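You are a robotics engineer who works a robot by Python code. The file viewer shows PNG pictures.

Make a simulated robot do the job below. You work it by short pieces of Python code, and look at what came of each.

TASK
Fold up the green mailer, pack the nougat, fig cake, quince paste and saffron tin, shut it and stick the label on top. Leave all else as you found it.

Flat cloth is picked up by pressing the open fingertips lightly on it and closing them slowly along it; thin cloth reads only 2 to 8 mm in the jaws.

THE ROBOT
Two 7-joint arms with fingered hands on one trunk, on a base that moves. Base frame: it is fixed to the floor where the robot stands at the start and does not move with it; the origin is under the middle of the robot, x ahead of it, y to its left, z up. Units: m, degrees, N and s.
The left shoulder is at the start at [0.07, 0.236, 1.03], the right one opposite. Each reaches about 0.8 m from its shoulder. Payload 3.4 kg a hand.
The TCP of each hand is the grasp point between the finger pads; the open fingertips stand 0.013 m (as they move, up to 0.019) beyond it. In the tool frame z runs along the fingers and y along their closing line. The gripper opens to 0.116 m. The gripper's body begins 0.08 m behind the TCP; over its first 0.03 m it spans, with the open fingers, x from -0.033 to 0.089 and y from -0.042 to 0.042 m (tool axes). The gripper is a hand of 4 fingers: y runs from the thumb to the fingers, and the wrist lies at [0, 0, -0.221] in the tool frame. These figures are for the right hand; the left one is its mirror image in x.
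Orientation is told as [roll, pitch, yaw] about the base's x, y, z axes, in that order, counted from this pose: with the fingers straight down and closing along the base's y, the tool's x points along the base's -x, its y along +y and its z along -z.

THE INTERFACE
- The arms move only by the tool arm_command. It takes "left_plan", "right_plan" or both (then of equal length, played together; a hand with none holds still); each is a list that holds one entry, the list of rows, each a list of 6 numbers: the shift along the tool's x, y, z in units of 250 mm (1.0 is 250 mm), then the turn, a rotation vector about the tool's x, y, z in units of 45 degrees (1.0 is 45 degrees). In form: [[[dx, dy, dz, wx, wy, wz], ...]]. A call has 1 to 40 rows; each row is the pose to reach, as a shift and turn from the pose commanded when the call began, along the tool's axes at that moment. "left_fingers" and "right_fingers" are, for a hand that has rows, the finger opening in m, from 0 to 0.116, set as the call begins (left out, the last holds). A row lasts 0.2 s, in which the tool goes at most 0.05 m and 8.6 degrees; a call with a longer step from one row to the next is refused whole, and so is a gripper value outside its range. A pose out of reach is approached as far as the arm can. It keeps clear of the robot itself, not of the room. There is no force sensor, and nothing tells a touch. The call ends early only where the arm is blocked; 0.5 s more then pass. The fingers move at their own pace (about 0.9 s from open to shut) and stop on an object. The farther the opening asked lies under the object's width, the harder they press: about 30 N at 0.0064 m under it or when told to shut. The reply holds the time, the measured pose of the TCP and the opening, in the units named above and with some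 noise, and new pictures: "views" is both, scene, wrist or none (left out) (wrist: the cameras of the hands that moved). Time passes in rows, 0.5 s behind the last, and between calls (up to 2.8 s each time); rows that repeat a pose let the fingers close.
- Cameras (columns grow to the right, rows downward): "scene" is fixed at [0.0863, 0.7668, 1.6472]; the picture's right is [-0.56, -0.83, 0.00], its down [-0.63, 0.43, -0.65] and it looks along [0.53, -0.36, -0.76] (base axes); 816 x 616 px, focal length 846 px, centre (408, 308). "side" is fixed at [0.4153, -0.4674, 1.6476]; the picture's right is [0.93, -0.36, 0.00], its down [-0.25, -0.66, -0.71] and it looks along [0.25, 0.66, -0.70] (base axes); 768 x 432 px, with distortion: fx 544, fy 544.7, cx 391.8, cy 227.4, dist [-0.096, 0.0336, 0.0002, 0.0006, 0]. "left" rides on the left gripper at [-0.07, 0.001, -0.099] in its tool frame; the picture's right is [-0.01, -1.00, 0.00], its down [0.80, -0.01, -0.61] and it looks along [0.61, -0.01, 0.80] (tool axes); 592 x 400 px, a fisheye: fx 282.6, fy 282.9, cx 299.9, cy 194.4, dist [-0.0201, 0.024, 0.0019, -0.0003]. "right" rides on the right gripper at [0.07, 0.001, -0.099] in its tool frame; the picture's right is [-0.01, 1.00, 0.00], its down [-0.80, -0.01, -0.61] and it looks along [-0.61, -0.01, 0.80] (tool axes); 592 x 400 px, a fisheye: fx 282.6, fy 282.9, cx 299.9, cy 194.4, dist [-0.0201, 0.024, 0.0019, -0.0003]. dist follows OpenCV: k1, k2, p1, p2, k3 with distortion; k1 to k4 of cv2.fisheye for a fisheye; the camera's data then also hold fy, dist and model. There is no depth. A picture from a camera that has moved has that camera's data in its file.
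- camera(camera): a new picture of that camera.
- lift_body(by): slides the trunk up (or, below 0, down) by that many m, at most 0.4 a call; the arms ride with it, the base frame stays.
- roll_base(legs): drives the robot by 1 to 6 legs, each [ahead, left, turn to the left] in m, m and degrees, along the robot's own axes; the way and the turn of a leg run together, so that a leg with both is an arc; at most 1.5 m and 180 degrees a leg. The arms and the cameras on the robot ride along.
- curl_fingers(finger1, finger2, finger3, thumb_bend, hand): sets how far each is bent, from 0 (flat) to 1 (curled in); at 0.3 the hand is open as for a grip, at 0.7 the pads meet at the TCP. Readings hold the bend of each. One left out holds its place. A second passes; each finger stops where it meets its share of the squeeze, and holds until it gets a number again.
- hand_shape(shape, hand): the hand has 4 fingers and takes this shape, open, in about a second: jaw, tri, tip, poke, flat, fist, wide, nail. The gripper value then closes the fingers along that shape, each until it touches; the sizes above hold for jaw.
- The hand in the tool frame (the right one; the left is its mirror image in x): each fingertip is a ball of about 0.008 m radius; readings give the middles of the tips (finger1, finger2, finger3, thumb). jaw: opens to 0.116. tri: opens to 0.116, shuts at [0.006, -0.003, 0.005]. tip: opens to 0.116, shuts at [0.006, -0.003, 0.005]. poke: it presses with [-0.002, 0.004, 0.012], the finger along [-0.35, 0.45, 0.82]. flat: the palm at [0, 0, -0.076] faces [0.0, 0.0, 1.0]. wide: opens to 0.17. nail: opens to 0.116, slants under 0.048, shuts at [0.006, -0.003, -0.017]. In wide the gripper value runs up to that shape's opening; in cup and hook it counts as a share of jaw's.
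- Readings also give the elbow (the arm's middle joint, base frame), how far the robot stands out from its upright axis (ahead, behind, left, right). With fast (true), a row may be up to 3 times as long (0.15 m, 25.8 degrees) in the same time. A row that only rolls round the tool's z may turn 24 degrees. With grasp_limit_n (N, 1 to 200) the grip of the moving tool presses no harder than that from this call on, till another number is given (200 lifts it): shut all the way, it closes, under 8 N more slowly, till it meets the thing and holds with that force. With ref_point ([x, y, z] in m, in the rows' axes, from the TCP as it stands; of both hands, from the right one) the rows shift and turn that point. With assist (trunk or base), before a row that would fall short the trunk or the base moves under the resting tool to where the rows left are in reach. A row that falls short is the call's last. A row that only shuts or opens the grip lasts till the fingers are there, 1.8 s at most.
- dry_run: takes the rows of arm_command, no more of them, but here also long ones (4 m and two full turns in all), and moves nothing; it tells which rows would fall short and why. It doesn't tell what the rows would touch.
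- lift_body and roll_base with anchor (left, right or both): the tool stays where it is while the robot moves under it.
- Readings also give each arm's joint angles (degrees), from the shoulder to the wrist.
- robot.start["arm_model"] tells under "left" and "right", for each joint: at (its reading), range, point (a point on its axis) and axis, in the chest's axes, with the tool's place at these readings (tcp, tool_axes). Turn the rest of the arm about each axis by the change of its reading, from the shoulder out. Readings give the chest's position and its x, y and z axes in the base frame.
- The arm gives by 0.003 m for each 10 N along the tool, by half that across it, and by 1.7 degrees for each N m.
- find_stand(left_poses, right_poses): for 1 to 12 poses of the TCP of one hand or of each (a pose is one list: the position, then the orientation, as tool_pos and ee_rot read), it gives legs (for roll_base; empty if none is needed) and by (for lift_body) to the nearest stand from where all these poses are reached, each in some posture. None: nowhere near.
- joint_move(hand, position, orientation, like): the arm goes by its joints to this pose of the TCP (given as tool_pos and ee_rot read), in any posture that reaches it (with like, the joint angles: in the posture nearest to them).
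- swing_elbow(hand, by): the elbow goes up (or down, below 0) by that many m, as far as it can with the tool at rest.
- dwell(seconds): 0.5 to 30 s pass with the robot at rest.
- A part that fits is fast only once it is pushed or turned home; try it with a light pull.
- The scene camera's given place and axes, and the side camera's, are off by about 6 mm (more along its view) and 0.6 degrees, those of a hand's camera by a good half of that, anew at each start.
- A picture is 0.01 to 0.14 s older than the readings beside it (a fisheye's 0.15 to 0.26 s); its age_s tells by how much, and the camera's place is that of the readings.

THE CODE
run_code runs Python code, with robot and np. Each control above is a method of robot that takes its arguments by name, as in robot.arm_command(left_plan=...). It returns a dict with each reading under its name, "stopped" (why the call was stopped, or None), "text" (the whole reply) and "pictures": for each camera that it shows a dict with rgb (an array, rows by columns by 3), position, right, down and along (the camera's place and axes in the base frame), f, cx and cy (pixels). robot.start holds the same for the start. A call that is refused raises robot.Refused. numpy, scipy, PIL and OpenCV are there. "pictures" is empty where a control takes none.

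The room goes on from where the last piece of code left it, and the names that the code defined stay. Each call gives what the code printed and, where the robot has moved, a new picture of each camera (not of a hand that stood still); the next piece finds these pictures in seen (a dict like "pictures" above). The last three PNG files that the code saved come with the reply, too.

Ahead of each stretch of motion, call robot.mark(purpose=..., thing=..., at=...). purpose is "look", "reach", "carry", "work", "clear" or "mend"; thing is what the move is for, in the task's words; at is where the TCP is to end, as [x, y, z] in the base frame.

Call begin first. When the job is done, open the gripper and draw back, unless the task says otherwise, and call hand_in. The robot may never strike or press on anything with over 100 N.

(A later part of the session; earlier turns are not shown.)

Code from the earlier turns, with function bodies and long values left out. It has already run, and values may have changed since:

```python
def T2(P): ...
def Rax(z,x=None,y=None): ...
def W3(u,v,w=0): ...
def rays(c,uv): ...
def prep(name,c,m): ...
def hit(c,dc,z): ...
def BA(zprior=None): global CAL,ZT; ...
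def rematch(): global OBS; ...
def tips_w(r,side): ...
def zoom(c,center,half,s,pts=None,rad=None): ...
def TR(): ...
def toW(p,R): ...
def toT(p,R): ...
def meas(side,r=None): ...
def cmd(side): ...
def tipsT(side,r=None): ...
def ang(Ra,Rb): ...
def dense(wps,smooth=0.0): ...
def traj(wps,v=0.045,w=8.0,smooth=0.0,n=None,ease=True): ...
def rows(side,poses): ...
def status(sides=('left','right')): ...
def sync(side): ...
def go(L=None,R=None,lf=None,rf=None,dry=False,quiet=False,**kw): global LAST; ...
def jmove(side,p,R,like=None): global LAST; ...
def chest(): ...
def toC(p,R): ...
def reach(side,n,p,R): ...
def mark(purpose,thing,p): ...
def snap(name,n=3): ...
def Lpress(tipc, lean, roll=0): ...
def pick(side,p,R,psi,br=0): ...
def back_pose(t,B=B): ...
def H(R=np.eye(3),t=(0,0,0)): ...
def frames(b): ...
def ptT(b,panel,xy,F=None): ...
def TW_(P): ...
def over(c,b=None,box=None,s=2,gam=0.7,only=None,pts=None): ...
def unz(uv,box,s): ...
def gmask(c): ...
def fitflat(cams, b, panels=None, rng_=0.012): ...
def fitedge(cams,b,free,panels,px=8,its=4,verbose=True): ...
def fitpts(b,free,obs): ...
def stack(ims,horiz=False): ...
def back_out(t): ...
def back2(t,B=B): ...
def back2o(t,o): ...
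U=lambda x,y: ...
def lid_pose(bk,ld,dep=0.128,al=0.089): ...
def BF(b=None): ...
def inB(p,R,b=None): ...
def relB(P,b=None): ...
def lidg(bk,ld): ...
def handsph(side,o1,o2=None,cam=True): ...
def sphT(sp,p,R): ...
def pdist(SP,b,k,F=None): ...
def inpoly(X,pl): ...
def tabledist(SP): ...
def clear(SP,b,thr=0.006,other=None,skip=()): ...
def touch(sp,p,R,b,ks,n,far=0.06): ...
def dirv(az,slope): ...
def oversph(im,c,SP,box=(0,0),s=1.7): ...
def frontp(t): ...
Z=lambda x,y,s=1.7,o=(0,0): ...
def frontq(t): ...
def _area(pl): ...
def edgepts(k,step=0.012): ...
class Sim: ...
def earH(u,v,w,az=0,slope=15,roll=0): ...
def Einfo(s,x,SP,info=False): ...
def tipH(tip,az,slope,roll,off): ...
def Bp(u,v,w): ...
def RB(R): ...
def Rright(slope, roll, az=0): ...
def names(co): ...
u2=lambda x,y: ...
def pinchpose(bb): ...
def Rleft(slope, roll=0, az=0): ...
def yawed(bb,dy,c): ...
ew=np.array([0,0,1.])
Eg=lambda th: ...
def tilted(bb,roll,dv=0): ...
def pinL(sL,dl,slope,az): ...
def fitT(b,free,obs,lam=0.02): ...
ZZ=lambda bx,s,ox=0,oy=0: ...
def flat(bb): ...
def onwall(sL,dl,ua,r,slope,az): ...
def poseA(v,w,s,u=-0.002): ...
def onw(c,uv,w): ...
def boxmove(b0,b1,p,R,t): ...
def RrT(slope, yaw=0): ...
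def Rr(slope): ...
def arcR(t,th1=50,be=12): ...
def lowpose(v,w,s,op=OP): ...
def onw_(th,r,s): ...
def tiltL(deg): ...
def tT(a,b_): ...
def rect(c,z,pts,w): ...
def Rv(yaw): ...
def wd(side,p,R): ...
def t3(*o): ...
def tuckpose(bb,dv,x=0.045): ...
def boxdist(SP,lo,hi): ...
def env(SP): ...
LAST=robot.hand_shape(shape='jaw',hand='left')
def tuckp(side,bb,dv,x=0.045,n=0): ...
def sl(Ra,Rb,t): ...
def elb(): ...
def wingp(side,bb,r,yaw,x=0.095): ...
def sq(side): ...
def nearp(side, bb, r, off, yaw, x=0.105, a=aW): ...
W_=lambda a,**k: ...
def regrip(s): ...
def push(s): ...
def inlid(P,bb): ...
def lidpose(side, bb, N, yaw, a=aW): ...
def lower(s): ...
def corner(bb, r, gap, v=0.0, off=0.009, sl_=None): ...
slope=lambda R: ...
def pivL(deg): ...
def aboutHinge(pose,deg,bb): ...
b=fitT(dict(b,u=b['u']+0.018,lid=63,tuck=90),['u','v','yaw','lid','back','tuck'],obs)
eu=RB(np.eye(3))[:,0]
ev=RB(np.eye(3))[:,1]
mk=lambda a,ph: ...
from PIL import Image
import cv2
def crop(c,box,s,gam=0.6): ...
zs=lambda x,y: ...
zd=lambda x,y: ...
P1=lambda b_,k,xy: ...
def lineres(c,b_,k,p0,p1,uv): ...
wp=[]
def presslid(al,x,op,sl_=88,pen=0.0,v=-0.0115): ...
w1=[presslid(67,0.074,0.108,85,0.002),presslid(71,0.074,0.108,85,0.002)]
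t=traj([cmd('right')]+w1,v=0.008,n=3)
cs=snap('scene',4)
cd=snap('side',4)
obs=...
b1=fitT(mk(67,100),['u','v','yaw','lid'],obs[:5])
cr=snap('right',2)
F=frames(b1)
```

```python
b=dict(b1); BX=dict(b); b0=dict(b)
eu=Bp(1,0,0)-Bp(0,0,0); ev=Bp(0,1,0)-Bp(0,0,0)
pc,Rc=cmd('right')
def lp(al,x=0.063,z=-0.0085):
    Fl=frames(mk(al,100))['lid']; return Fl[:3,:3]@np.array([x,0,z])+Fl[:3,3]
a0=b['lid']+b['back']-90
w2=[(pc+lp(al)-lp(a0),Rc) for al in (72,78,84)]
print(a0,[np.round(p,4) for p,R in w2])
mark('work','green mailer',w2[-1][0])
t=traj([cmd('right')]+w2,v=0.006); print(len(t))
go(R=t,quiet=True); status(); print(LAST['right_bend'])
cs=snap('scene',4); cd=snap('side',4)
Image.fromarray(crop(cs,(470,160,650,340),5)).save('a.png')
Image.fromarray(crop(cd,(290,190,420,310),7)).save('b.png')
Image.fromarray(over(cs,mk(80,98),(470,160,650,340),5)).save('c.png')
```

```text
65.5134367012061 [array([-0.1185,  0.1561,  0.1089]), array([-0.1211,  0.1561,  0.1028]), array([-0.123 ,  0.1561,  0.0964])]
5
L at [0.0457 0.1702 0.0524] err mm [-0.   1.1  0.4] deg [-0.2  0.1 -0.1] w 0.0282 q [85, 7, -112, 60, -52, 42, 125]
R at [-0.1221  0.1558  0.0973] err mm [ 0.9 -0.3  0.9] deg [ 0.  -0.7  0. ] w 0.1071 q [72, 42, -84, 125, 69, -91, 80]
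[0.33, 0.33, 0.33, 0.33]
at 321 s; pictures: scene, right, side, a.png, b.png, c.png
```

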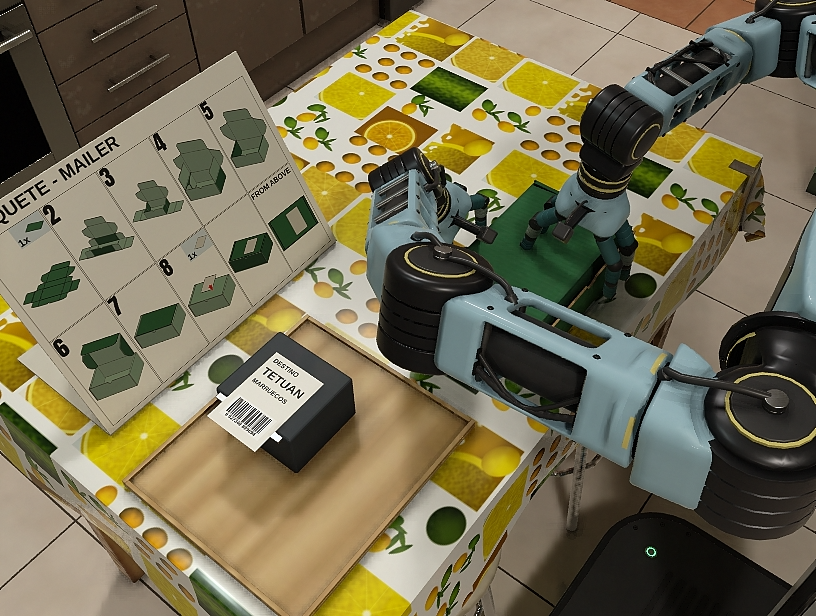

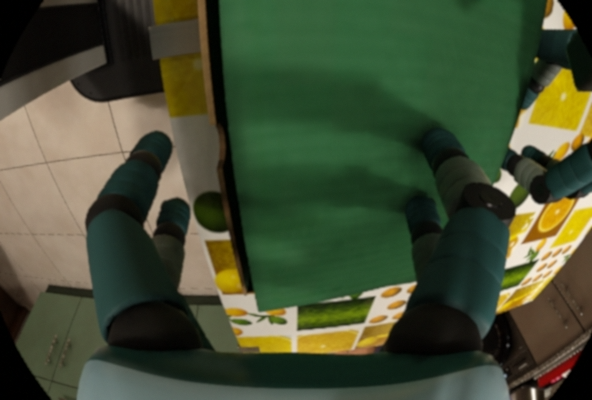

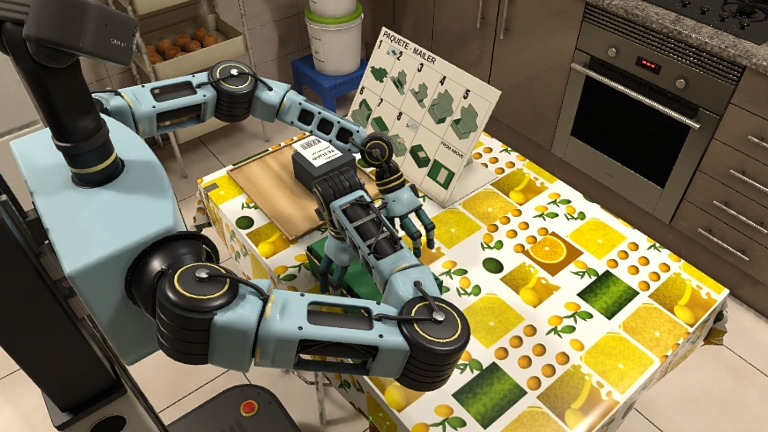

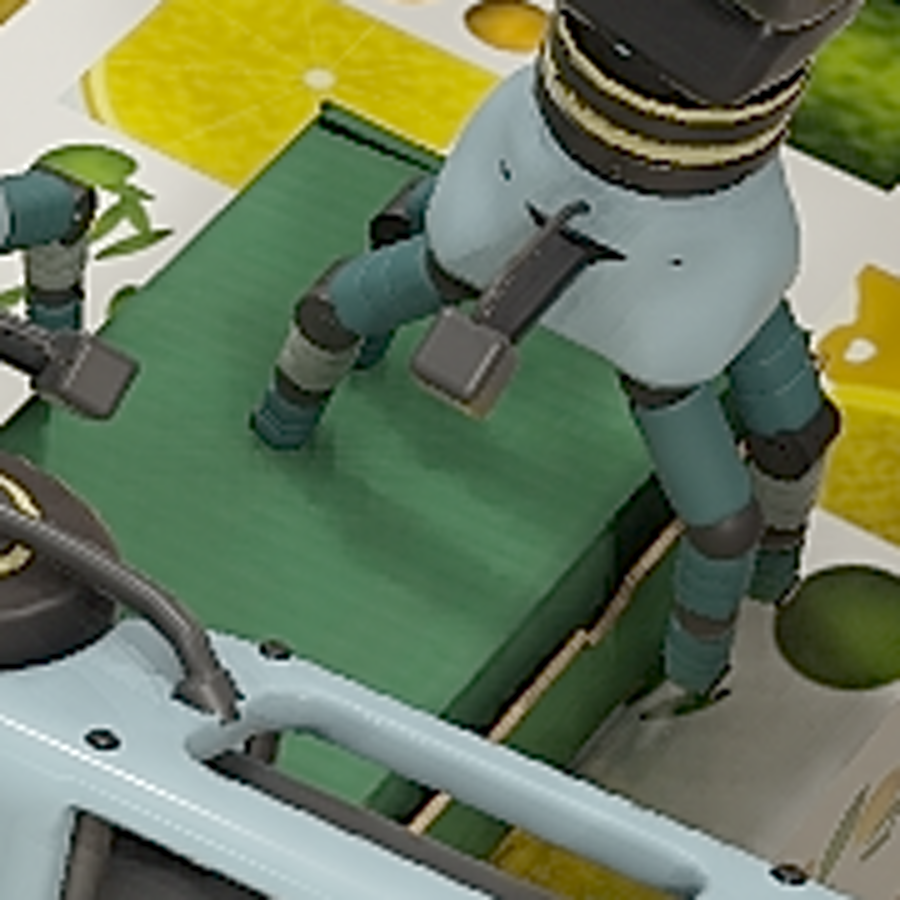

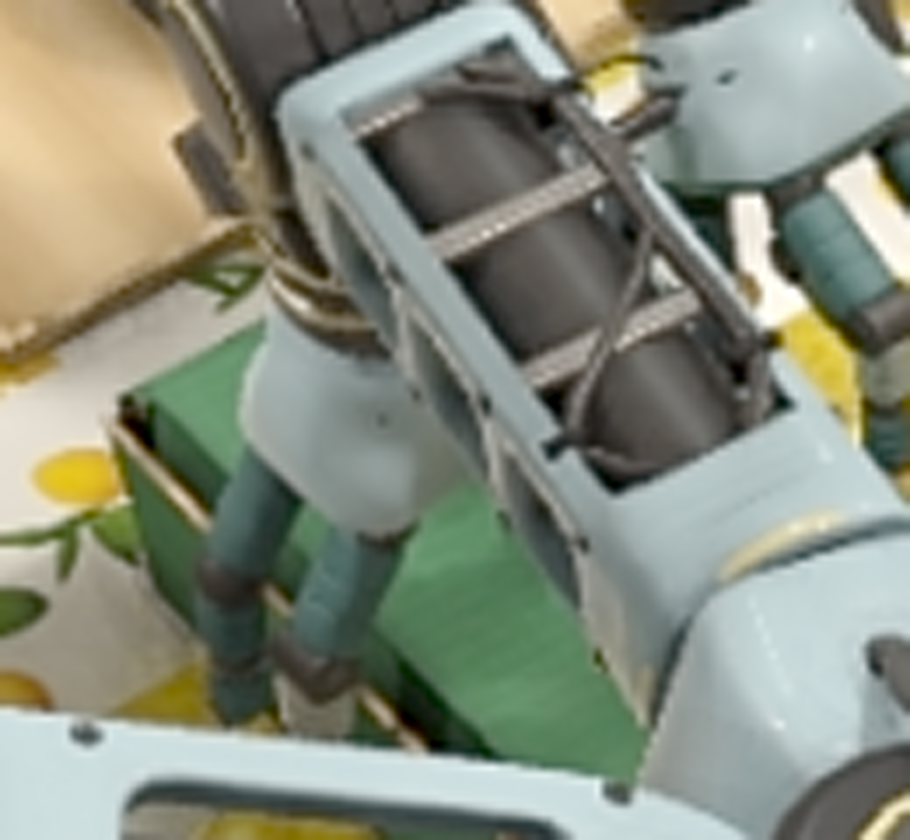

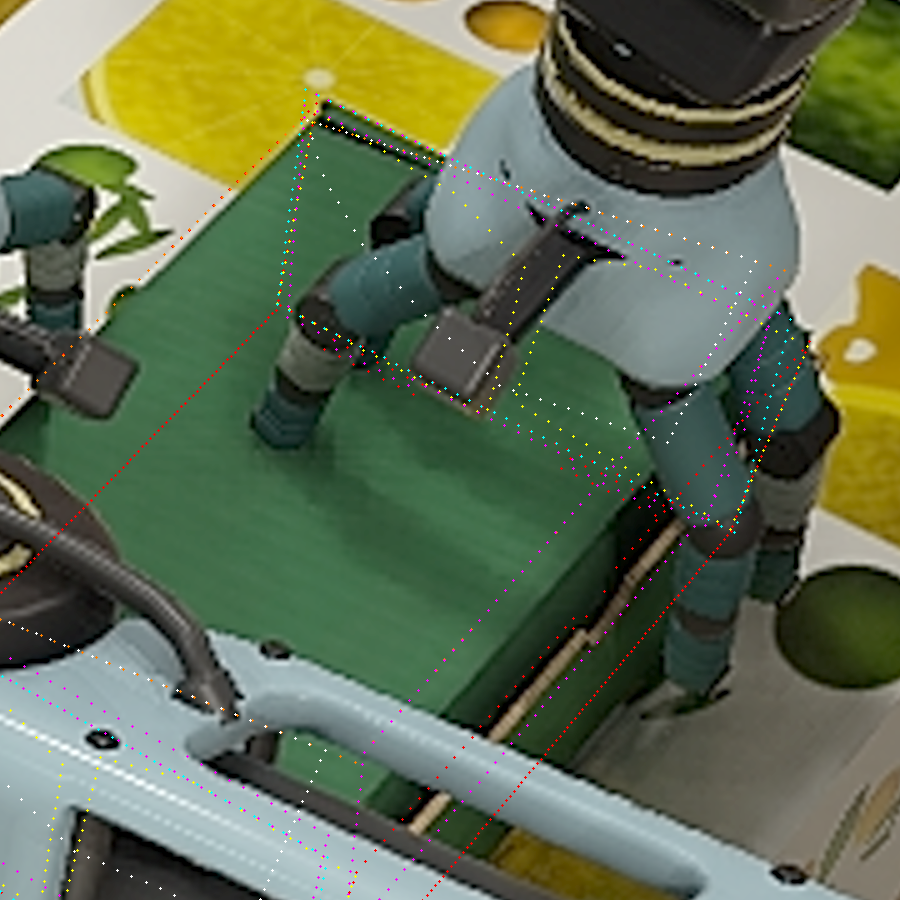

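```python
cr=snap('right',2)
obs=[(cd,'lid',(0.1505,0.107),zd(146,392)),(cd,'front',(-0.084,0.1172),zd(112,425)),(cs,'lid',(0,-0.107),zs(320,122)),(cr,'lid',(0.1505,-0.107),np.array([258,310])),(cr,'front',(-0.084,-0.1172),np.array([243,293]))]
b2=fitT(mk(85,96),['u','v','yaw','lid'],obs)
print('alpha',b2['lid']+b2['back']-90)
Image.fromarray(over(cs,b2,(470,160,650,340),5)).save('a.png')
Image.fromarray(over(cd,b2,(290,190,420,310),7)).save('b.png')
Image.fromarray(over(cr,b2,(100,0,592,400),2)).save('c.png')
F=frames(b2)
for t_ in tipsT('right'): print(np.round((t_-F['lid'][:3,3])@F['lid'][:3,:3],4),np.round(t_,4))
print(np.round(F['lid'],4))
```

```text
{'u': -0.0705, 'v': 0.1662, 'yaw': -0.5, 'lid': 81.0} res [-0.1 -1.  -0.3 -1.3  0.   0.4 -2.  -0.1  3.8  4.6]
alpha 83.85546800705526
[ 0.0638  0.0103 -0.0065] [-0.0608  0.1764  0.0982]
[ 0.064  -0.0279 -0.0064] [-0.0613  0.1382  0.0981]
[ 0.1843 -0.0315  0.0193] [-0.1837  0.1355  0.0855]
[0.184  0.0065 0.0187] [-0.1831  0.1736  0.086 ]
[[-0.9942  0.008  -0.107   0.0019]
 [ 0.008   1.      0.0009  0.1656]
 [ 0.107   0.     -0.9943  0.0849]
 [ 0.      0.      0.      1.    ]]
at 321 s; pictures: a.png, b.png, c.png
```

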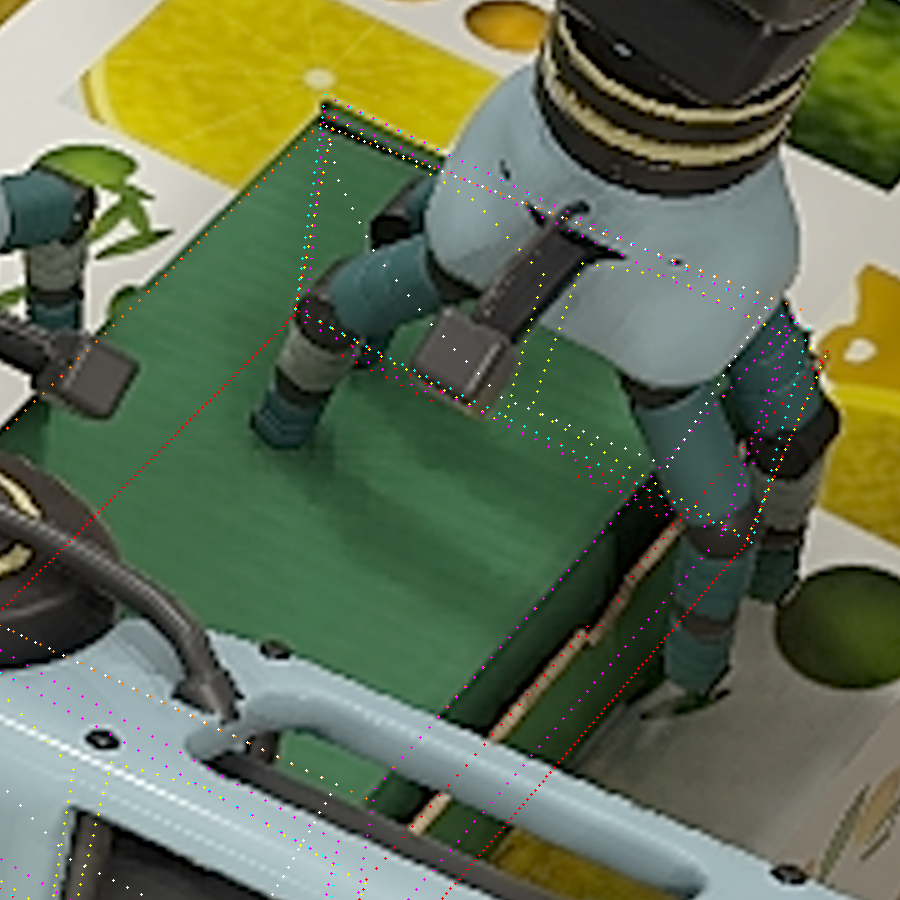

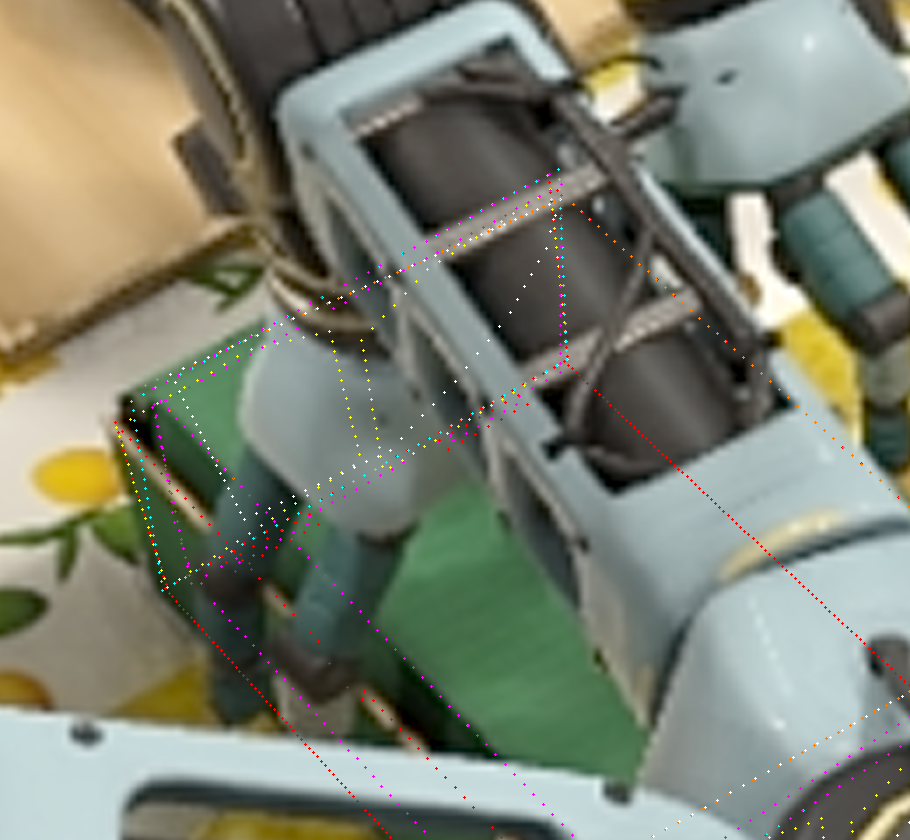

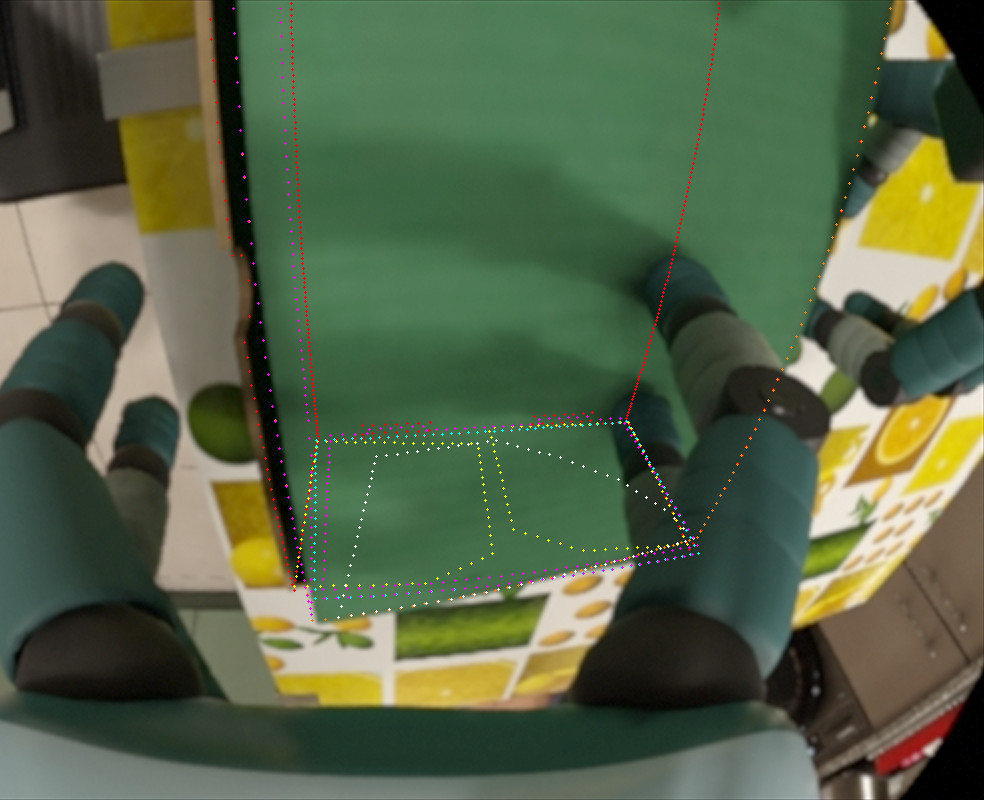

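```python
b=dict(b2); BX=dict(b); b0=dict(b)
eu=Bp(1,0,0)-Bp(0,0,0); ev=Bp(0,1,0)-Bp(0,0,0)
pc,Rc=cmd('right')
a0=b['lid']+b['back']-90
pH=pc+lp(92.5,0.064)-lp(a0,0.064)
print(np.round(pH,4))
mark('work','green mailer',pH)
t=traj([cmd('right'),(pH,Rc)],v=0.005); print(len(t))
go(R=t,quiet=True); status(); print(LAST['right_bend'],np.round(tipsT('right'),4))
cs=snap('scene',4); cd=snap('side',4); cr=snap('right',2)
Image.fromarray(crop(cs,(470,160,650,340),5)).save('a.png')
Image.fromarray(crop(cd,(290,190,420,310),7)).save('b.png')
Image.fromarray(over(cr,mk(91,92),(100,0,592,400),2)).save('c.png')
```

```text
[-0.1246  0.1561  0.0868]
2
L at [0.0455 0.1701 0.0525] err mm [-0.3  0.9  0.5] deg [-0.2  0.1 -0.1] w 0.0282 q [85, 7, -112, 60, -52, 42, 125]
R at [-0.1243  0.1565  0.0887] err mm [0.3 0.4 1.9] deg [ 0.  -1.  -0.2] w 0.1077 q [70, 42, -85, 125, 68, -90, 80]
[0.33, 0.33, 0.33, 0.33] [[-0.0623  0.1771  0.09  ]
 [-0.0636  0.1387  0.0898]
 [-0.1859  0.1365  0.0766]
 [-0.1851  0.1745  0.0771]]
at 322 s; pictures: scene, right, side, a.png, b.png, c.png
```

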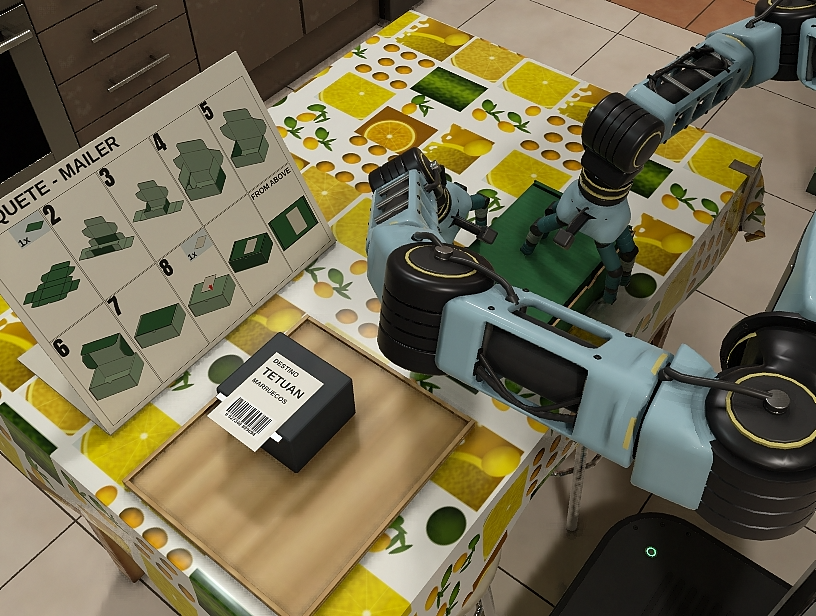

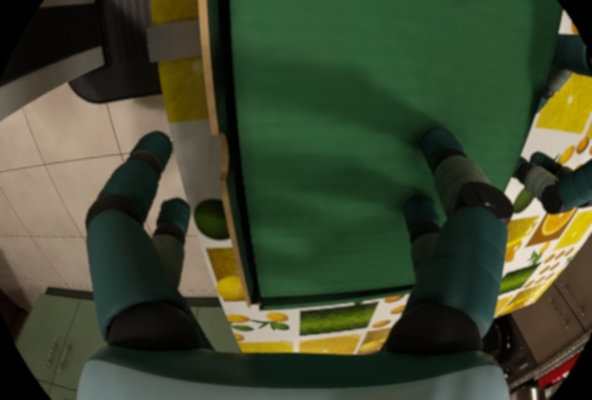

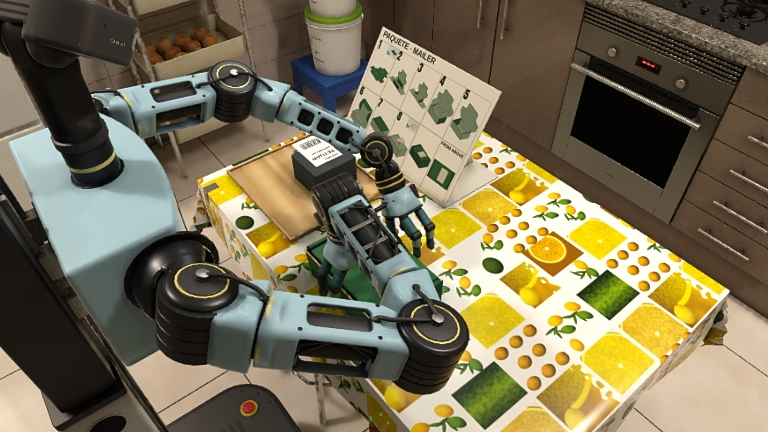

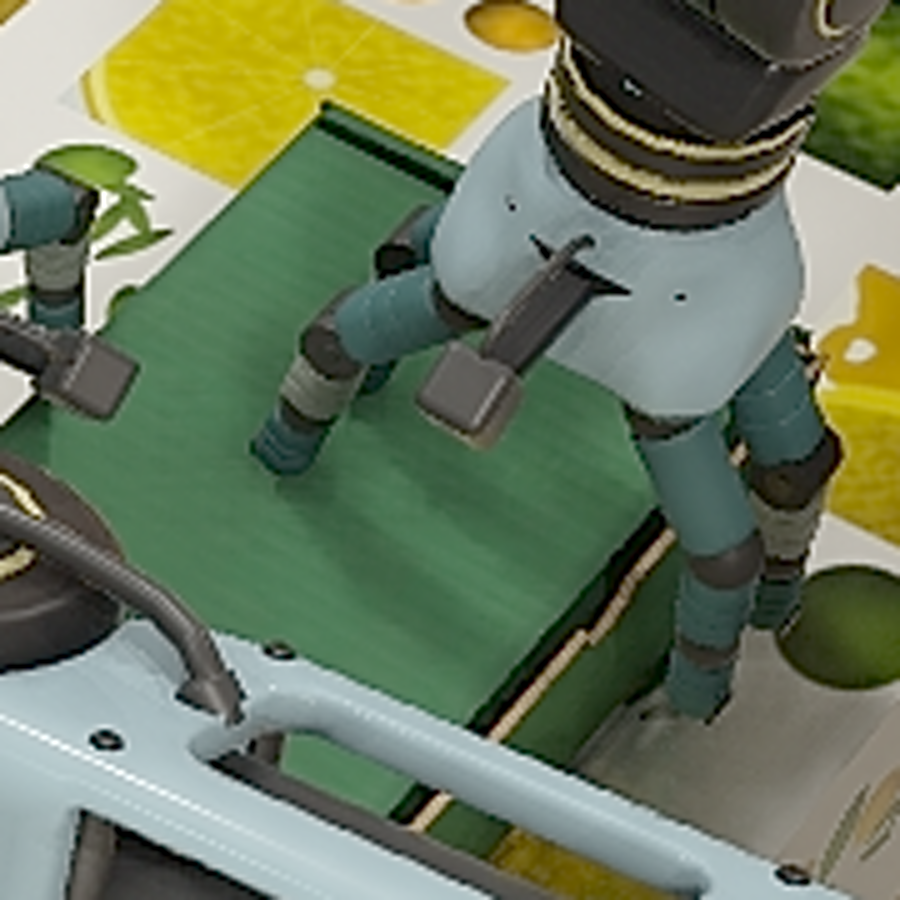

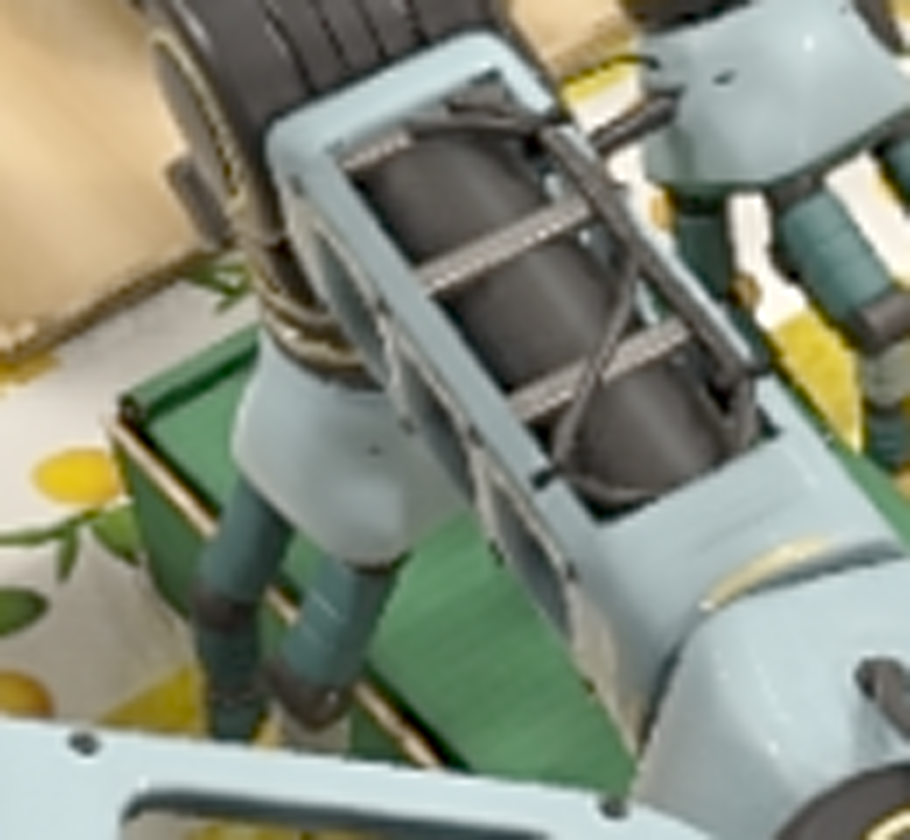

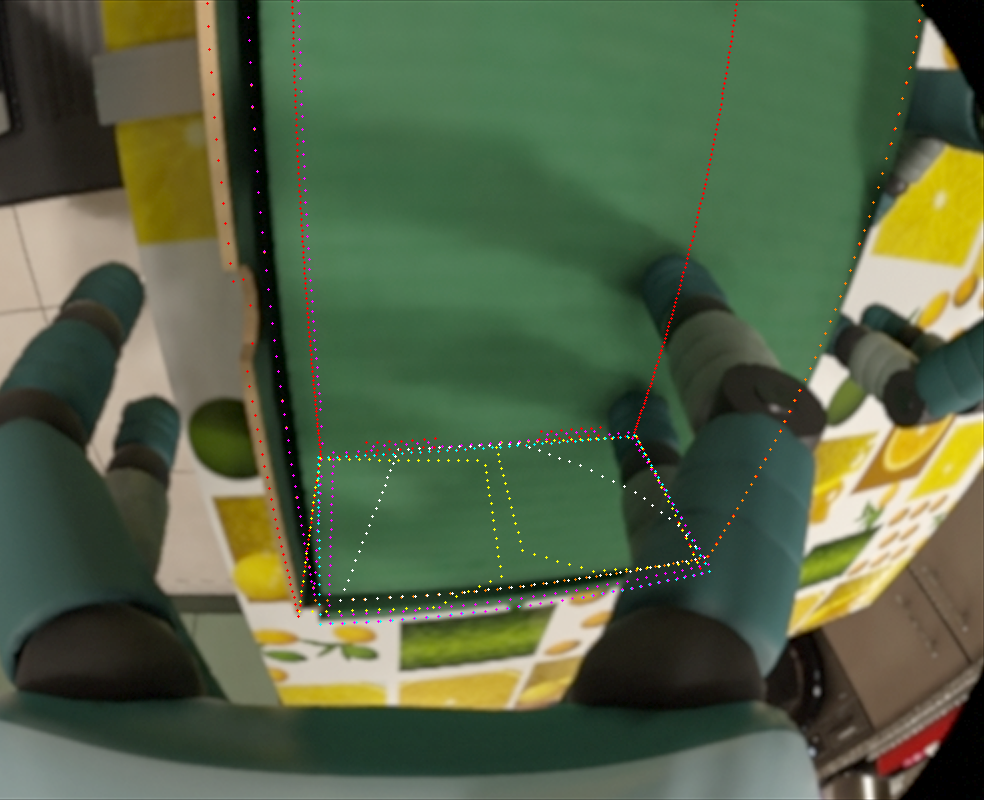

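```python
Image.fromarray(crop(cs,(170,160,340,330),5,0.9)).save('a.png')
Image.fromarray(crop(cs,(200,315,370,485),5,0.8)).save('b.png')
Image.fromarray(crop(cd,(400,110,490,200),9,0.9)).save('c.png')
am=robot.start['arm_model']['left']
print(type(am), am.keys() if isinstance(am,dict) else len(am))
print(am)
print({k:LAST[k] for k in LAST if 'chest' in k or 'stand' in k or 'elbow' in k})
print([k for k in LAST])
```

```text
<class 'dict'> dict_keys(['at', 'range', 'point', 'axis', 'slides', 'tcp', 'tool_axes'])
{'at': [-64.66, 77.52, 94.23, 130.85, 105.78, -115.2, 121.7], 'range': [[-66.0, 170.0], [-23.0, 147.0], [-147.0, 147.0], [2.0, 144.0], [-164.0, 164.0], [-115.0, 115.0], [-172.0, 172.0]], 'point': [[0.0685, 0.1689, 0.0002], [0.0685, 0.2358, 0.0003], [0.0525, 0.3159, -0.0073], [0.0394, 0.509, -0.0111], [0.1258, 0.488, 0.0374], [0.2845, 0.3898, 0.1256], [0.2846, 0.3898, 0.0706]], 'axis': [[0.0, -1.0, -0.0003], [0.4292, 0.0003, -0.9032], [0.1951, -0.9764, 0.0924], [0.4932, 0.0162, -0.8698], [-0.7689, 0.4757, -0.4271], [-0.5256, -0.8507, -0.0013], [-0.0019, -0.0004, 1.0]], 'slides': [False, False, False, False, False, False, False], 'tcp': [0.2849, 0.3899, -0.0958], 'tool_axes': [[-1.0, 0.0001, -0.0019], [0.0001, 1.0, 0.0004], [0.0019, 0.0004, -1.0]]}
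{'left_elbow': [0.4524, 0.503, 1.0945], 'right_elbow': [0.5849, -0.1338, 1.0642], 'stands out': [0.596, 0.263, 0.32, 0.463], 'chest position': [0.2002, 0.1646, 1.132], 'chest axes': [[0.9538, 0.3003, -0.0026], [-0.3003, 0.9538, 0.0005], [0.0026, 0.0003, 1.0]]}
['stopped', 'text', 'clock', 'left_tool_pos', 'left_ee_rot', 'left_gripper_width', 'left_shape', 'left_bend', 'left_fingertips', 'left_joint angles', 'left_elbow', 'right_tool_pos', 'right_ee_rot', 'right_gripper_width', 'right_shape', 'right_bend', 'right_fingertips', 'right_joint angles', 'right_elbow', "right joints allow a turn about the tool's z of", 'trunk travel left (down, up)', 'robot x, y, heading', 'stands out', 'chest position', 'chest axes', 'pictures']
at 322 s; pictures: a.png, b.png, c.png
```

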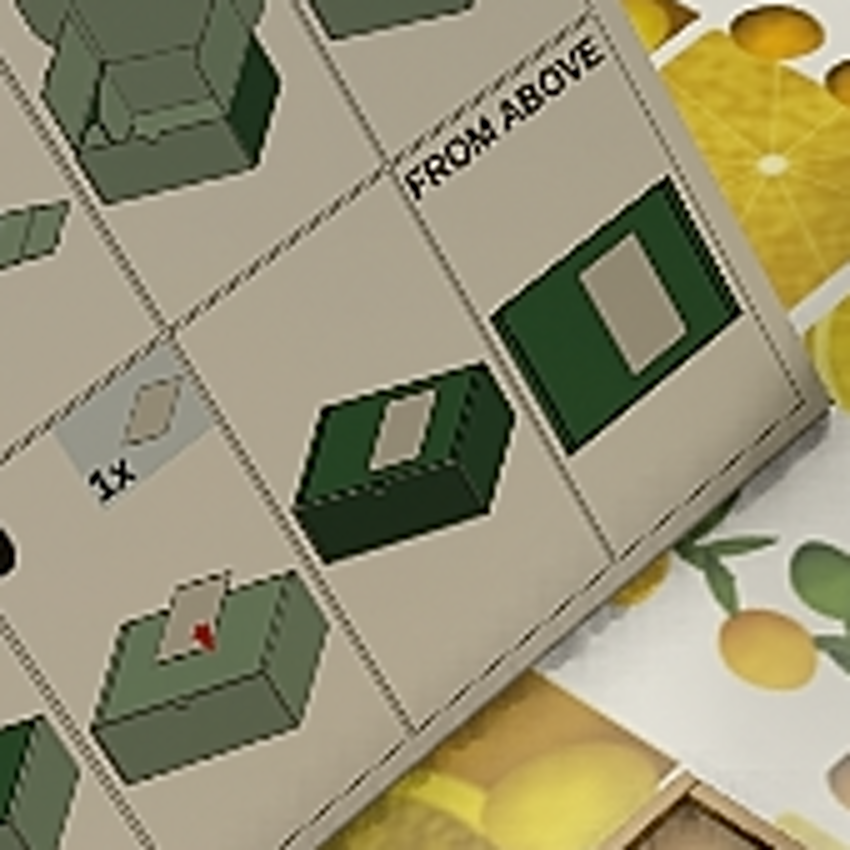

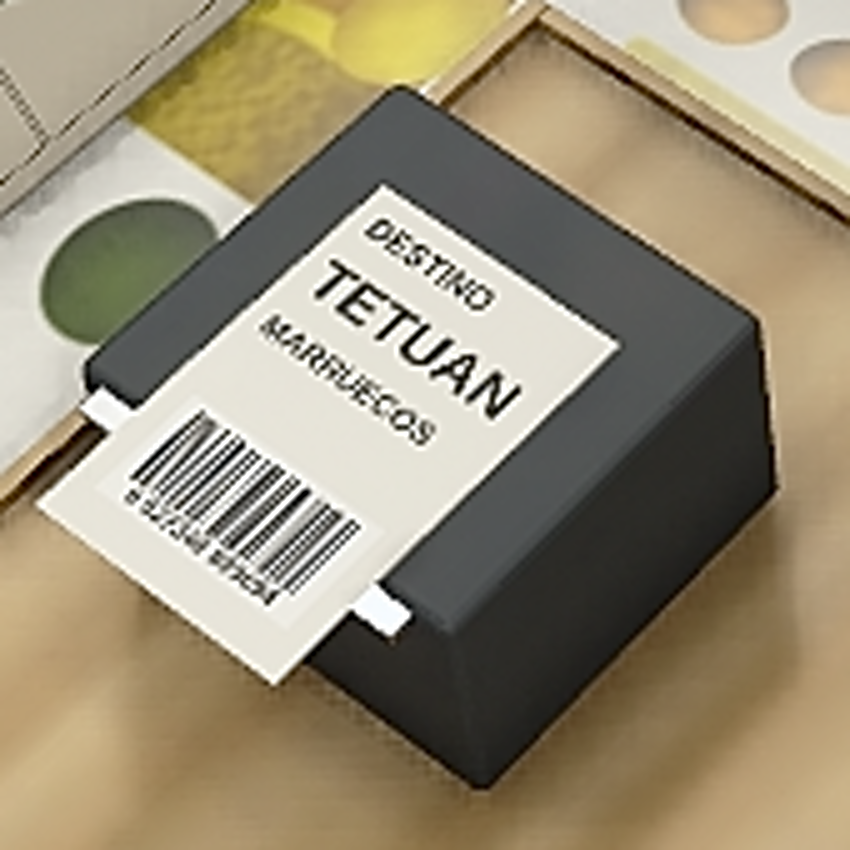

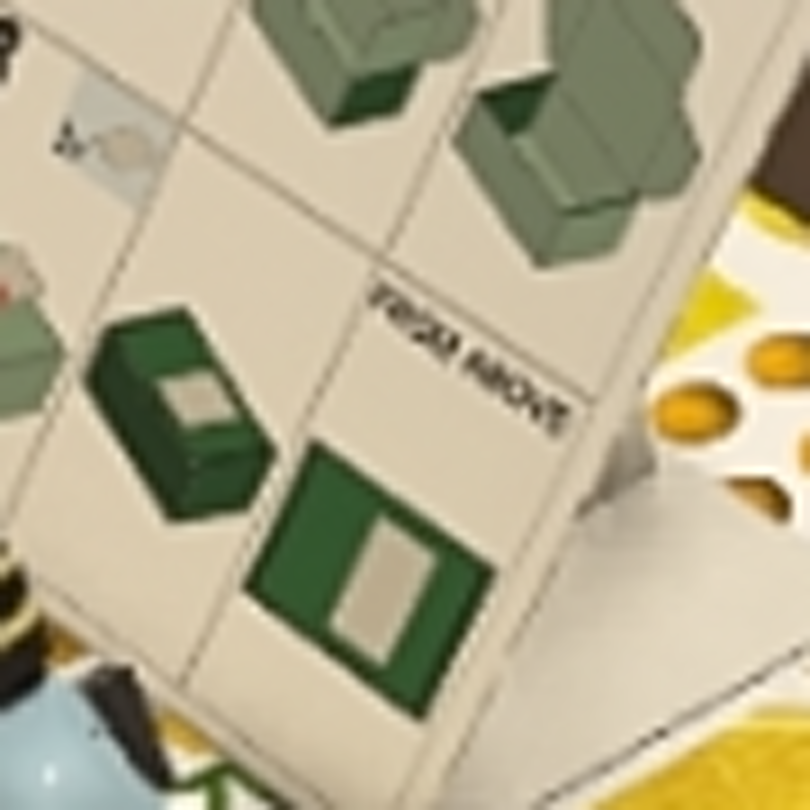

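```python
dst=np.float32([[0.1172,0.0765],[-0.1172,0.0765],[-0.1172,-0.0765],[0.1172,-0.0765]])  # (v,u)
for src,lab in [([[492,315],[668,178],[742,313],[572,455]],[[580,276],[636,231],[686,333],[636,377]]),([[315,440],[496,572],[421,720],[244,585]],[[380,515],[436,556],[386,670],[329,627]])]:
    Hh=cv2.getPerspectiveTransform(np.float32(src),dst); q=cv2.perspectiveTransform(np.float32([lab]),Hh)[0]; print(np.round(q,4),'centre',np.round(q.mean(0),4))
from scipy.spatial.transform import Rotation as Rot_
from scipy.optimize import least_squares
def fkq(side,q):
    am=robot.start['arm_model'][side]; Rm=np.eye(3); tm=np.zeros(3); pts=[]
    for i in range(7):
        a=np.array(am['axis'][i],float); a/=np.linalg.norm(a); p=np.array(am['point'][i]); pts.append(Rm@p+tm)
        Ri=Rot_.from_rotvec(a*np.radians(q[i]-am['at'][i])).as_matrix()
        tm=tm+Rm@(p-Ri@p); Rm=Rm@Ri
    return Rm@np.array(am['tcp'])+tm, Rm@np.array(am['tool_axes']).T, np.array(pts)
def chestT():
    c=np.array(LAST['chest position']); A=np.array(LAST['chest axes']).T
    o=np.ravel(T2(c)); Tt=np.array([np.ravel(T2(c+A[:,i]))-o for i in range(3)]).T
    return o,Tt
print(T2(np.array(LAST['chest position'])), W3(0,0,0) if True else 0)
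```

```text
[[ 0.0182  0.054 ]
 [-0.0579  0.0547]
 [-0.0517 -0.0557]
 [ 0.0188 -0.0577]] centre [-0.0181 -0.0012]
[[ 0.0183  0.0555]
 [-0.0541  0.0556]
 [-0.0609 -0.0588]
 [ 0.0138 -0.059 ]] centre [-0.0207 -0.0017]
[-0.4968  0.2619  1.132 ] [0.7535 0.0683 0.7503]
at 322 s; pictures: none, as the robot has not moved
```

```python
def chestT():
    c=np.array(LAST['chest position']); A=np.array(LAST['chest axes']).T
    o0=np.ravel(W3(0,0,0)); Wm=np.array([np.ravel(W3(*e))-o0 for e in np.eye(3)]).T
    return Wm.T@(c-o0), Wm.T@A
def fkT(side,q,ch=None):
    o,A=ch or chestT(); p,R,pts=fkq(side,q); return o+A@p, A@R, o+pts@A.T
qL=LAST['left_joint angles']; p,R,pts=fkT('left',qL); pm,Rm_=meas('left')
print(np.round(p-pm,4), np.round(np.degrees(Rot_.from_matrix(R.T@Rm_).as_rotvec()),2), np.round(pts,3))
def ikT(side,p,R,q0,wq=0.002,ch=None,marg=3):
    rg=np.array(robot.start['arm_model'][side]['range']); ch=ch or chestT()
    lo,hi=rg[:,0]+marg,rg[:,1]-marg; q0=np.clip(np.array(q0,float),lo+0.01,hi-0.01)
    def f(q):
        p2,R2,_=fkT(side,q,ch); return np.r_[(p2-p)*1000,np.degrees(Rot_.from_matrix(R.T@R2).as_rotvec())*3,(q-q0)*wq*10]
    s=least_squares(f,q0,bounds=(lo,hi)); return s.x,np.linalg.norm(s.fun[:3]),np.linalg.norm(s.fun[3:6])/3
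def Rpin(az,sl_,cam):  # hand pointing az (0=+u, -90=-v), sloping down; cam=+1: tool x to the hand's left
    a,s=np.radians([az,sl_]); z=np.array([np.cos(a)*np.cos(s),np.sin(a)*np.cos(s),-np.sin(s)])
    x=cam*np.array([-np.sin(a),np.cos(a),0]); return np.array([x,np.cross(z,x),z]).T
print(np.round(cmd('left')[1],2), np.round(Rpin(-90,55,1),2))
rng=np.random.default_rng(0); rgL=np.array(robot.start['arm_model']['left']['range'])
def allik(side,p,R,n=12,ch=None):
    rg=np.array(robot.start['arm_model'][side]['range']); out=[]
    for i in range(n):
        q,e1,e2=ikT(side,p,R,rng.uniform(rg[:,0],rg[:,1]),wq=0.0002,ch=ch)
        if e1<1 and e2<0.5: out.append((q,fkT(side,q,ch)[2][3]))
    return out
for nm,p,az in [('pick',np.array([0.049,0.596,0.081]),-70),('place',Bp(-0.044,-0.0194,0.108),20)]:
  for s_ in (20,35):
    for cam in (1,-1):
        print(nm,s_,cam,round(float(wd('left',p,Rpin(az,s_,cam))),3))
        for q,e in allik('left',p,Rpin(az,s_,cam),10)[:6]: print('    ',np.round(q),'elbow',np.round(e,2))
```

```text
[-0.0015  0.0002  0.0006] [ 0.01 -0.11 -0.09] [[-0.427  0.43   0.382]
 [-0.426  0.497  0.382]
 [-0.345  0.507  0.374]
 [-0.154  0.504  0.346]
 [-0.076  0.449  0.313]
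 [ 0.041  0.298  0.234]
 [ 0.042  0.266  0.189]]
[[ 1.    0.02  0.01]
 [ 0.02 -0.82 -0.57]
 [ 0.    0.57 -0.82]] [[ 1.    0.    0.  ]
 [ 0.   -0.82 -0.57]
 [ 0.    0.57 -0.82]]
pick 20 1 0.547
     [  86.   51. -144.   49.   30.   75.   50.] elbow [-0.24  0.7   0.34]
     [  86.   19.  144.   49.  -77. -102. -141.] elbow [-0.18  0.6   0.34]
     [  85.   19.  142.   49.  -74. -103. -141.] elbow [-0.18  0.6   0.34]
     [  37.   18.   40.   49. -123.  109.   81.] elbow [-0.25  0.6   0.19]
     [  80.   55. -130.   49. -161.  -73. -126.] elbow [-0.26  0.71  0.33]
     [  80.   55. -130.   49. -161.  -73. -126.] elbow [-0.26  0.71  0.33]
pick 20 -1 0.547
     [  42.   55.  -52.   49.  -33.   76. -106.] elbow [-0.29  0.71  0.26]
     [  45.   56.  -59.   49.  -29.   75. -107.] elbow [-0.29  0.71  0.27]
     [ 31.  28.  18.  49. -98.  99. -95.] elbow [-0.28  0.63  0.19]
     [  33.   23.   28.   49.   72. -104.   84.] elbow [-0.27  0.62  0.19]
     [  70.   58. -107.   49.    3.   72. -119.] elbow [-0.27  0.71  0.32]
     [  45.   57.  -59.   49.  -28.   75. -107.] elbow [-0.29  0.71  0.27]
pick 35 1 0.522
     [ 29.  28.  15.  63.  72. -99. -85.] elbow [-0.29  0.63  0.19]
     [ 64.  64. -85.  63. -31.  63.  81.] elbow [-0.29  0.73  0.32]
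     [ 98.  15. 144.  63.  89.  89.  37.] elbow [-0.16  0.58  0.4 ]
     [  37.   13.   39.   63. -138.  112.   86.] elbow [-0.25  0.57  0.19]
     [ 28.  38.   1.  63. -93.  91.  96.] elbow [-0.3   0.66  0.2 ]
pick 35 -1 0.522
     [  32.   22.   25.   63.   60. -105.   92.] elbow [-0.27  0.61  0.18]
     [ 32.  52. -25.  63. 111. -77.  94.] elbow [-0.31  0.7   0.24]
     [ 57.  64. -74.  63. 143. -65.  84.] elbow [-0.3   0.73  0.31]
     [ 53.  63. -68.  63. 140. -66.  85.] elbow [-0.3   0.73  0.3 ]
     [ 66.  64. -88.  63. -29.  63. -99.] elbow [-0.29  0.73  0.32]
place 20 1 0.479
     [  25.  -19.  -85.   80.  -49. -112.   87.] elbow [-0.32  0.38  0.16]
     [ 18. -20. -81.  80. 123. 108. -97.] elbow [-0.35  0.38  0.15]
     [  18.  -20.  -81.   80.  -57. -108.   83.] elbow [-0.35  0.38  0.15]
     [  18.  -20.  -81.   80.  -57. -108.   83.] elbow [-0.35  0.38  0.15]
     [  25.  -19.  -85.   80.  -49. -112.   87.] elbow [-0.32  0.38  0.16]
place 20 -1 0.479
     [ 18. -20. -81.  80. 123. 108.  83.] elbow [-0.35  0.38  0.15]
     [ 18. -20. -81.  80. 123. 108.  83.] elbow [-0.35  0.38  0.15]
     [ 19. -20. -81.  80. 123. 108.  84.] elbow [-0.34  0.38  0.15]
     [ 18. -20. -81.  80. 123. 108.  83.] elbow [-0.35  0.38  0.15]
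     [ 25. -19. -85.  80. 131. 112.  87.] elbow [-0.32  0.38  0.16]
place 35 1 0.459
     [  22.  -20.  -76.   87.  139.  112. -100.] elbow [-0.33  0.38  0.16]
     [  22.  -20.  -76.   87.  -41. -112.   80.] elbow [-0.33  0.38  0.16]
     [  22.  -20.  -76.   87.  139.  112. -100.] elbow [-0.33  0.38  0.16]
     [  22.  -20.  -76.   87.  -41. -112.   80.] elbow [-0.33  0.38  0.16]
     [  22.  -20.  -76.   87.  -41. -112.   80.] elbow [-0.33  0.38  0.16]
     [  22.  -20.  -76.   87.  -41. -112.   80.] elbow [-0.33  0.38  0.16]
place 35 -1 0.459
     [ 22. -20. -76.  87. 139. 112.  80.] elbow [-0.33  0.38  0.16]
     [ 22. -20. -76.  87. 139. 112.  80.] elbow [-0.33  0.38  0.16]
     [ 22. -20. -76.  87. 139. 112.  80.] elbow [-0.33  0.38  0.16]
     [  22.  -20.  -76.   87.  -41. -112. -100.] elbow [-0.33  0.38  0.16]
     [  22.  -20.  -76.   87.  -41. -112. -100.] elbow [-0.33  0.38  0.16]
at 322 s; pictures: none, as the robot has not moved
```

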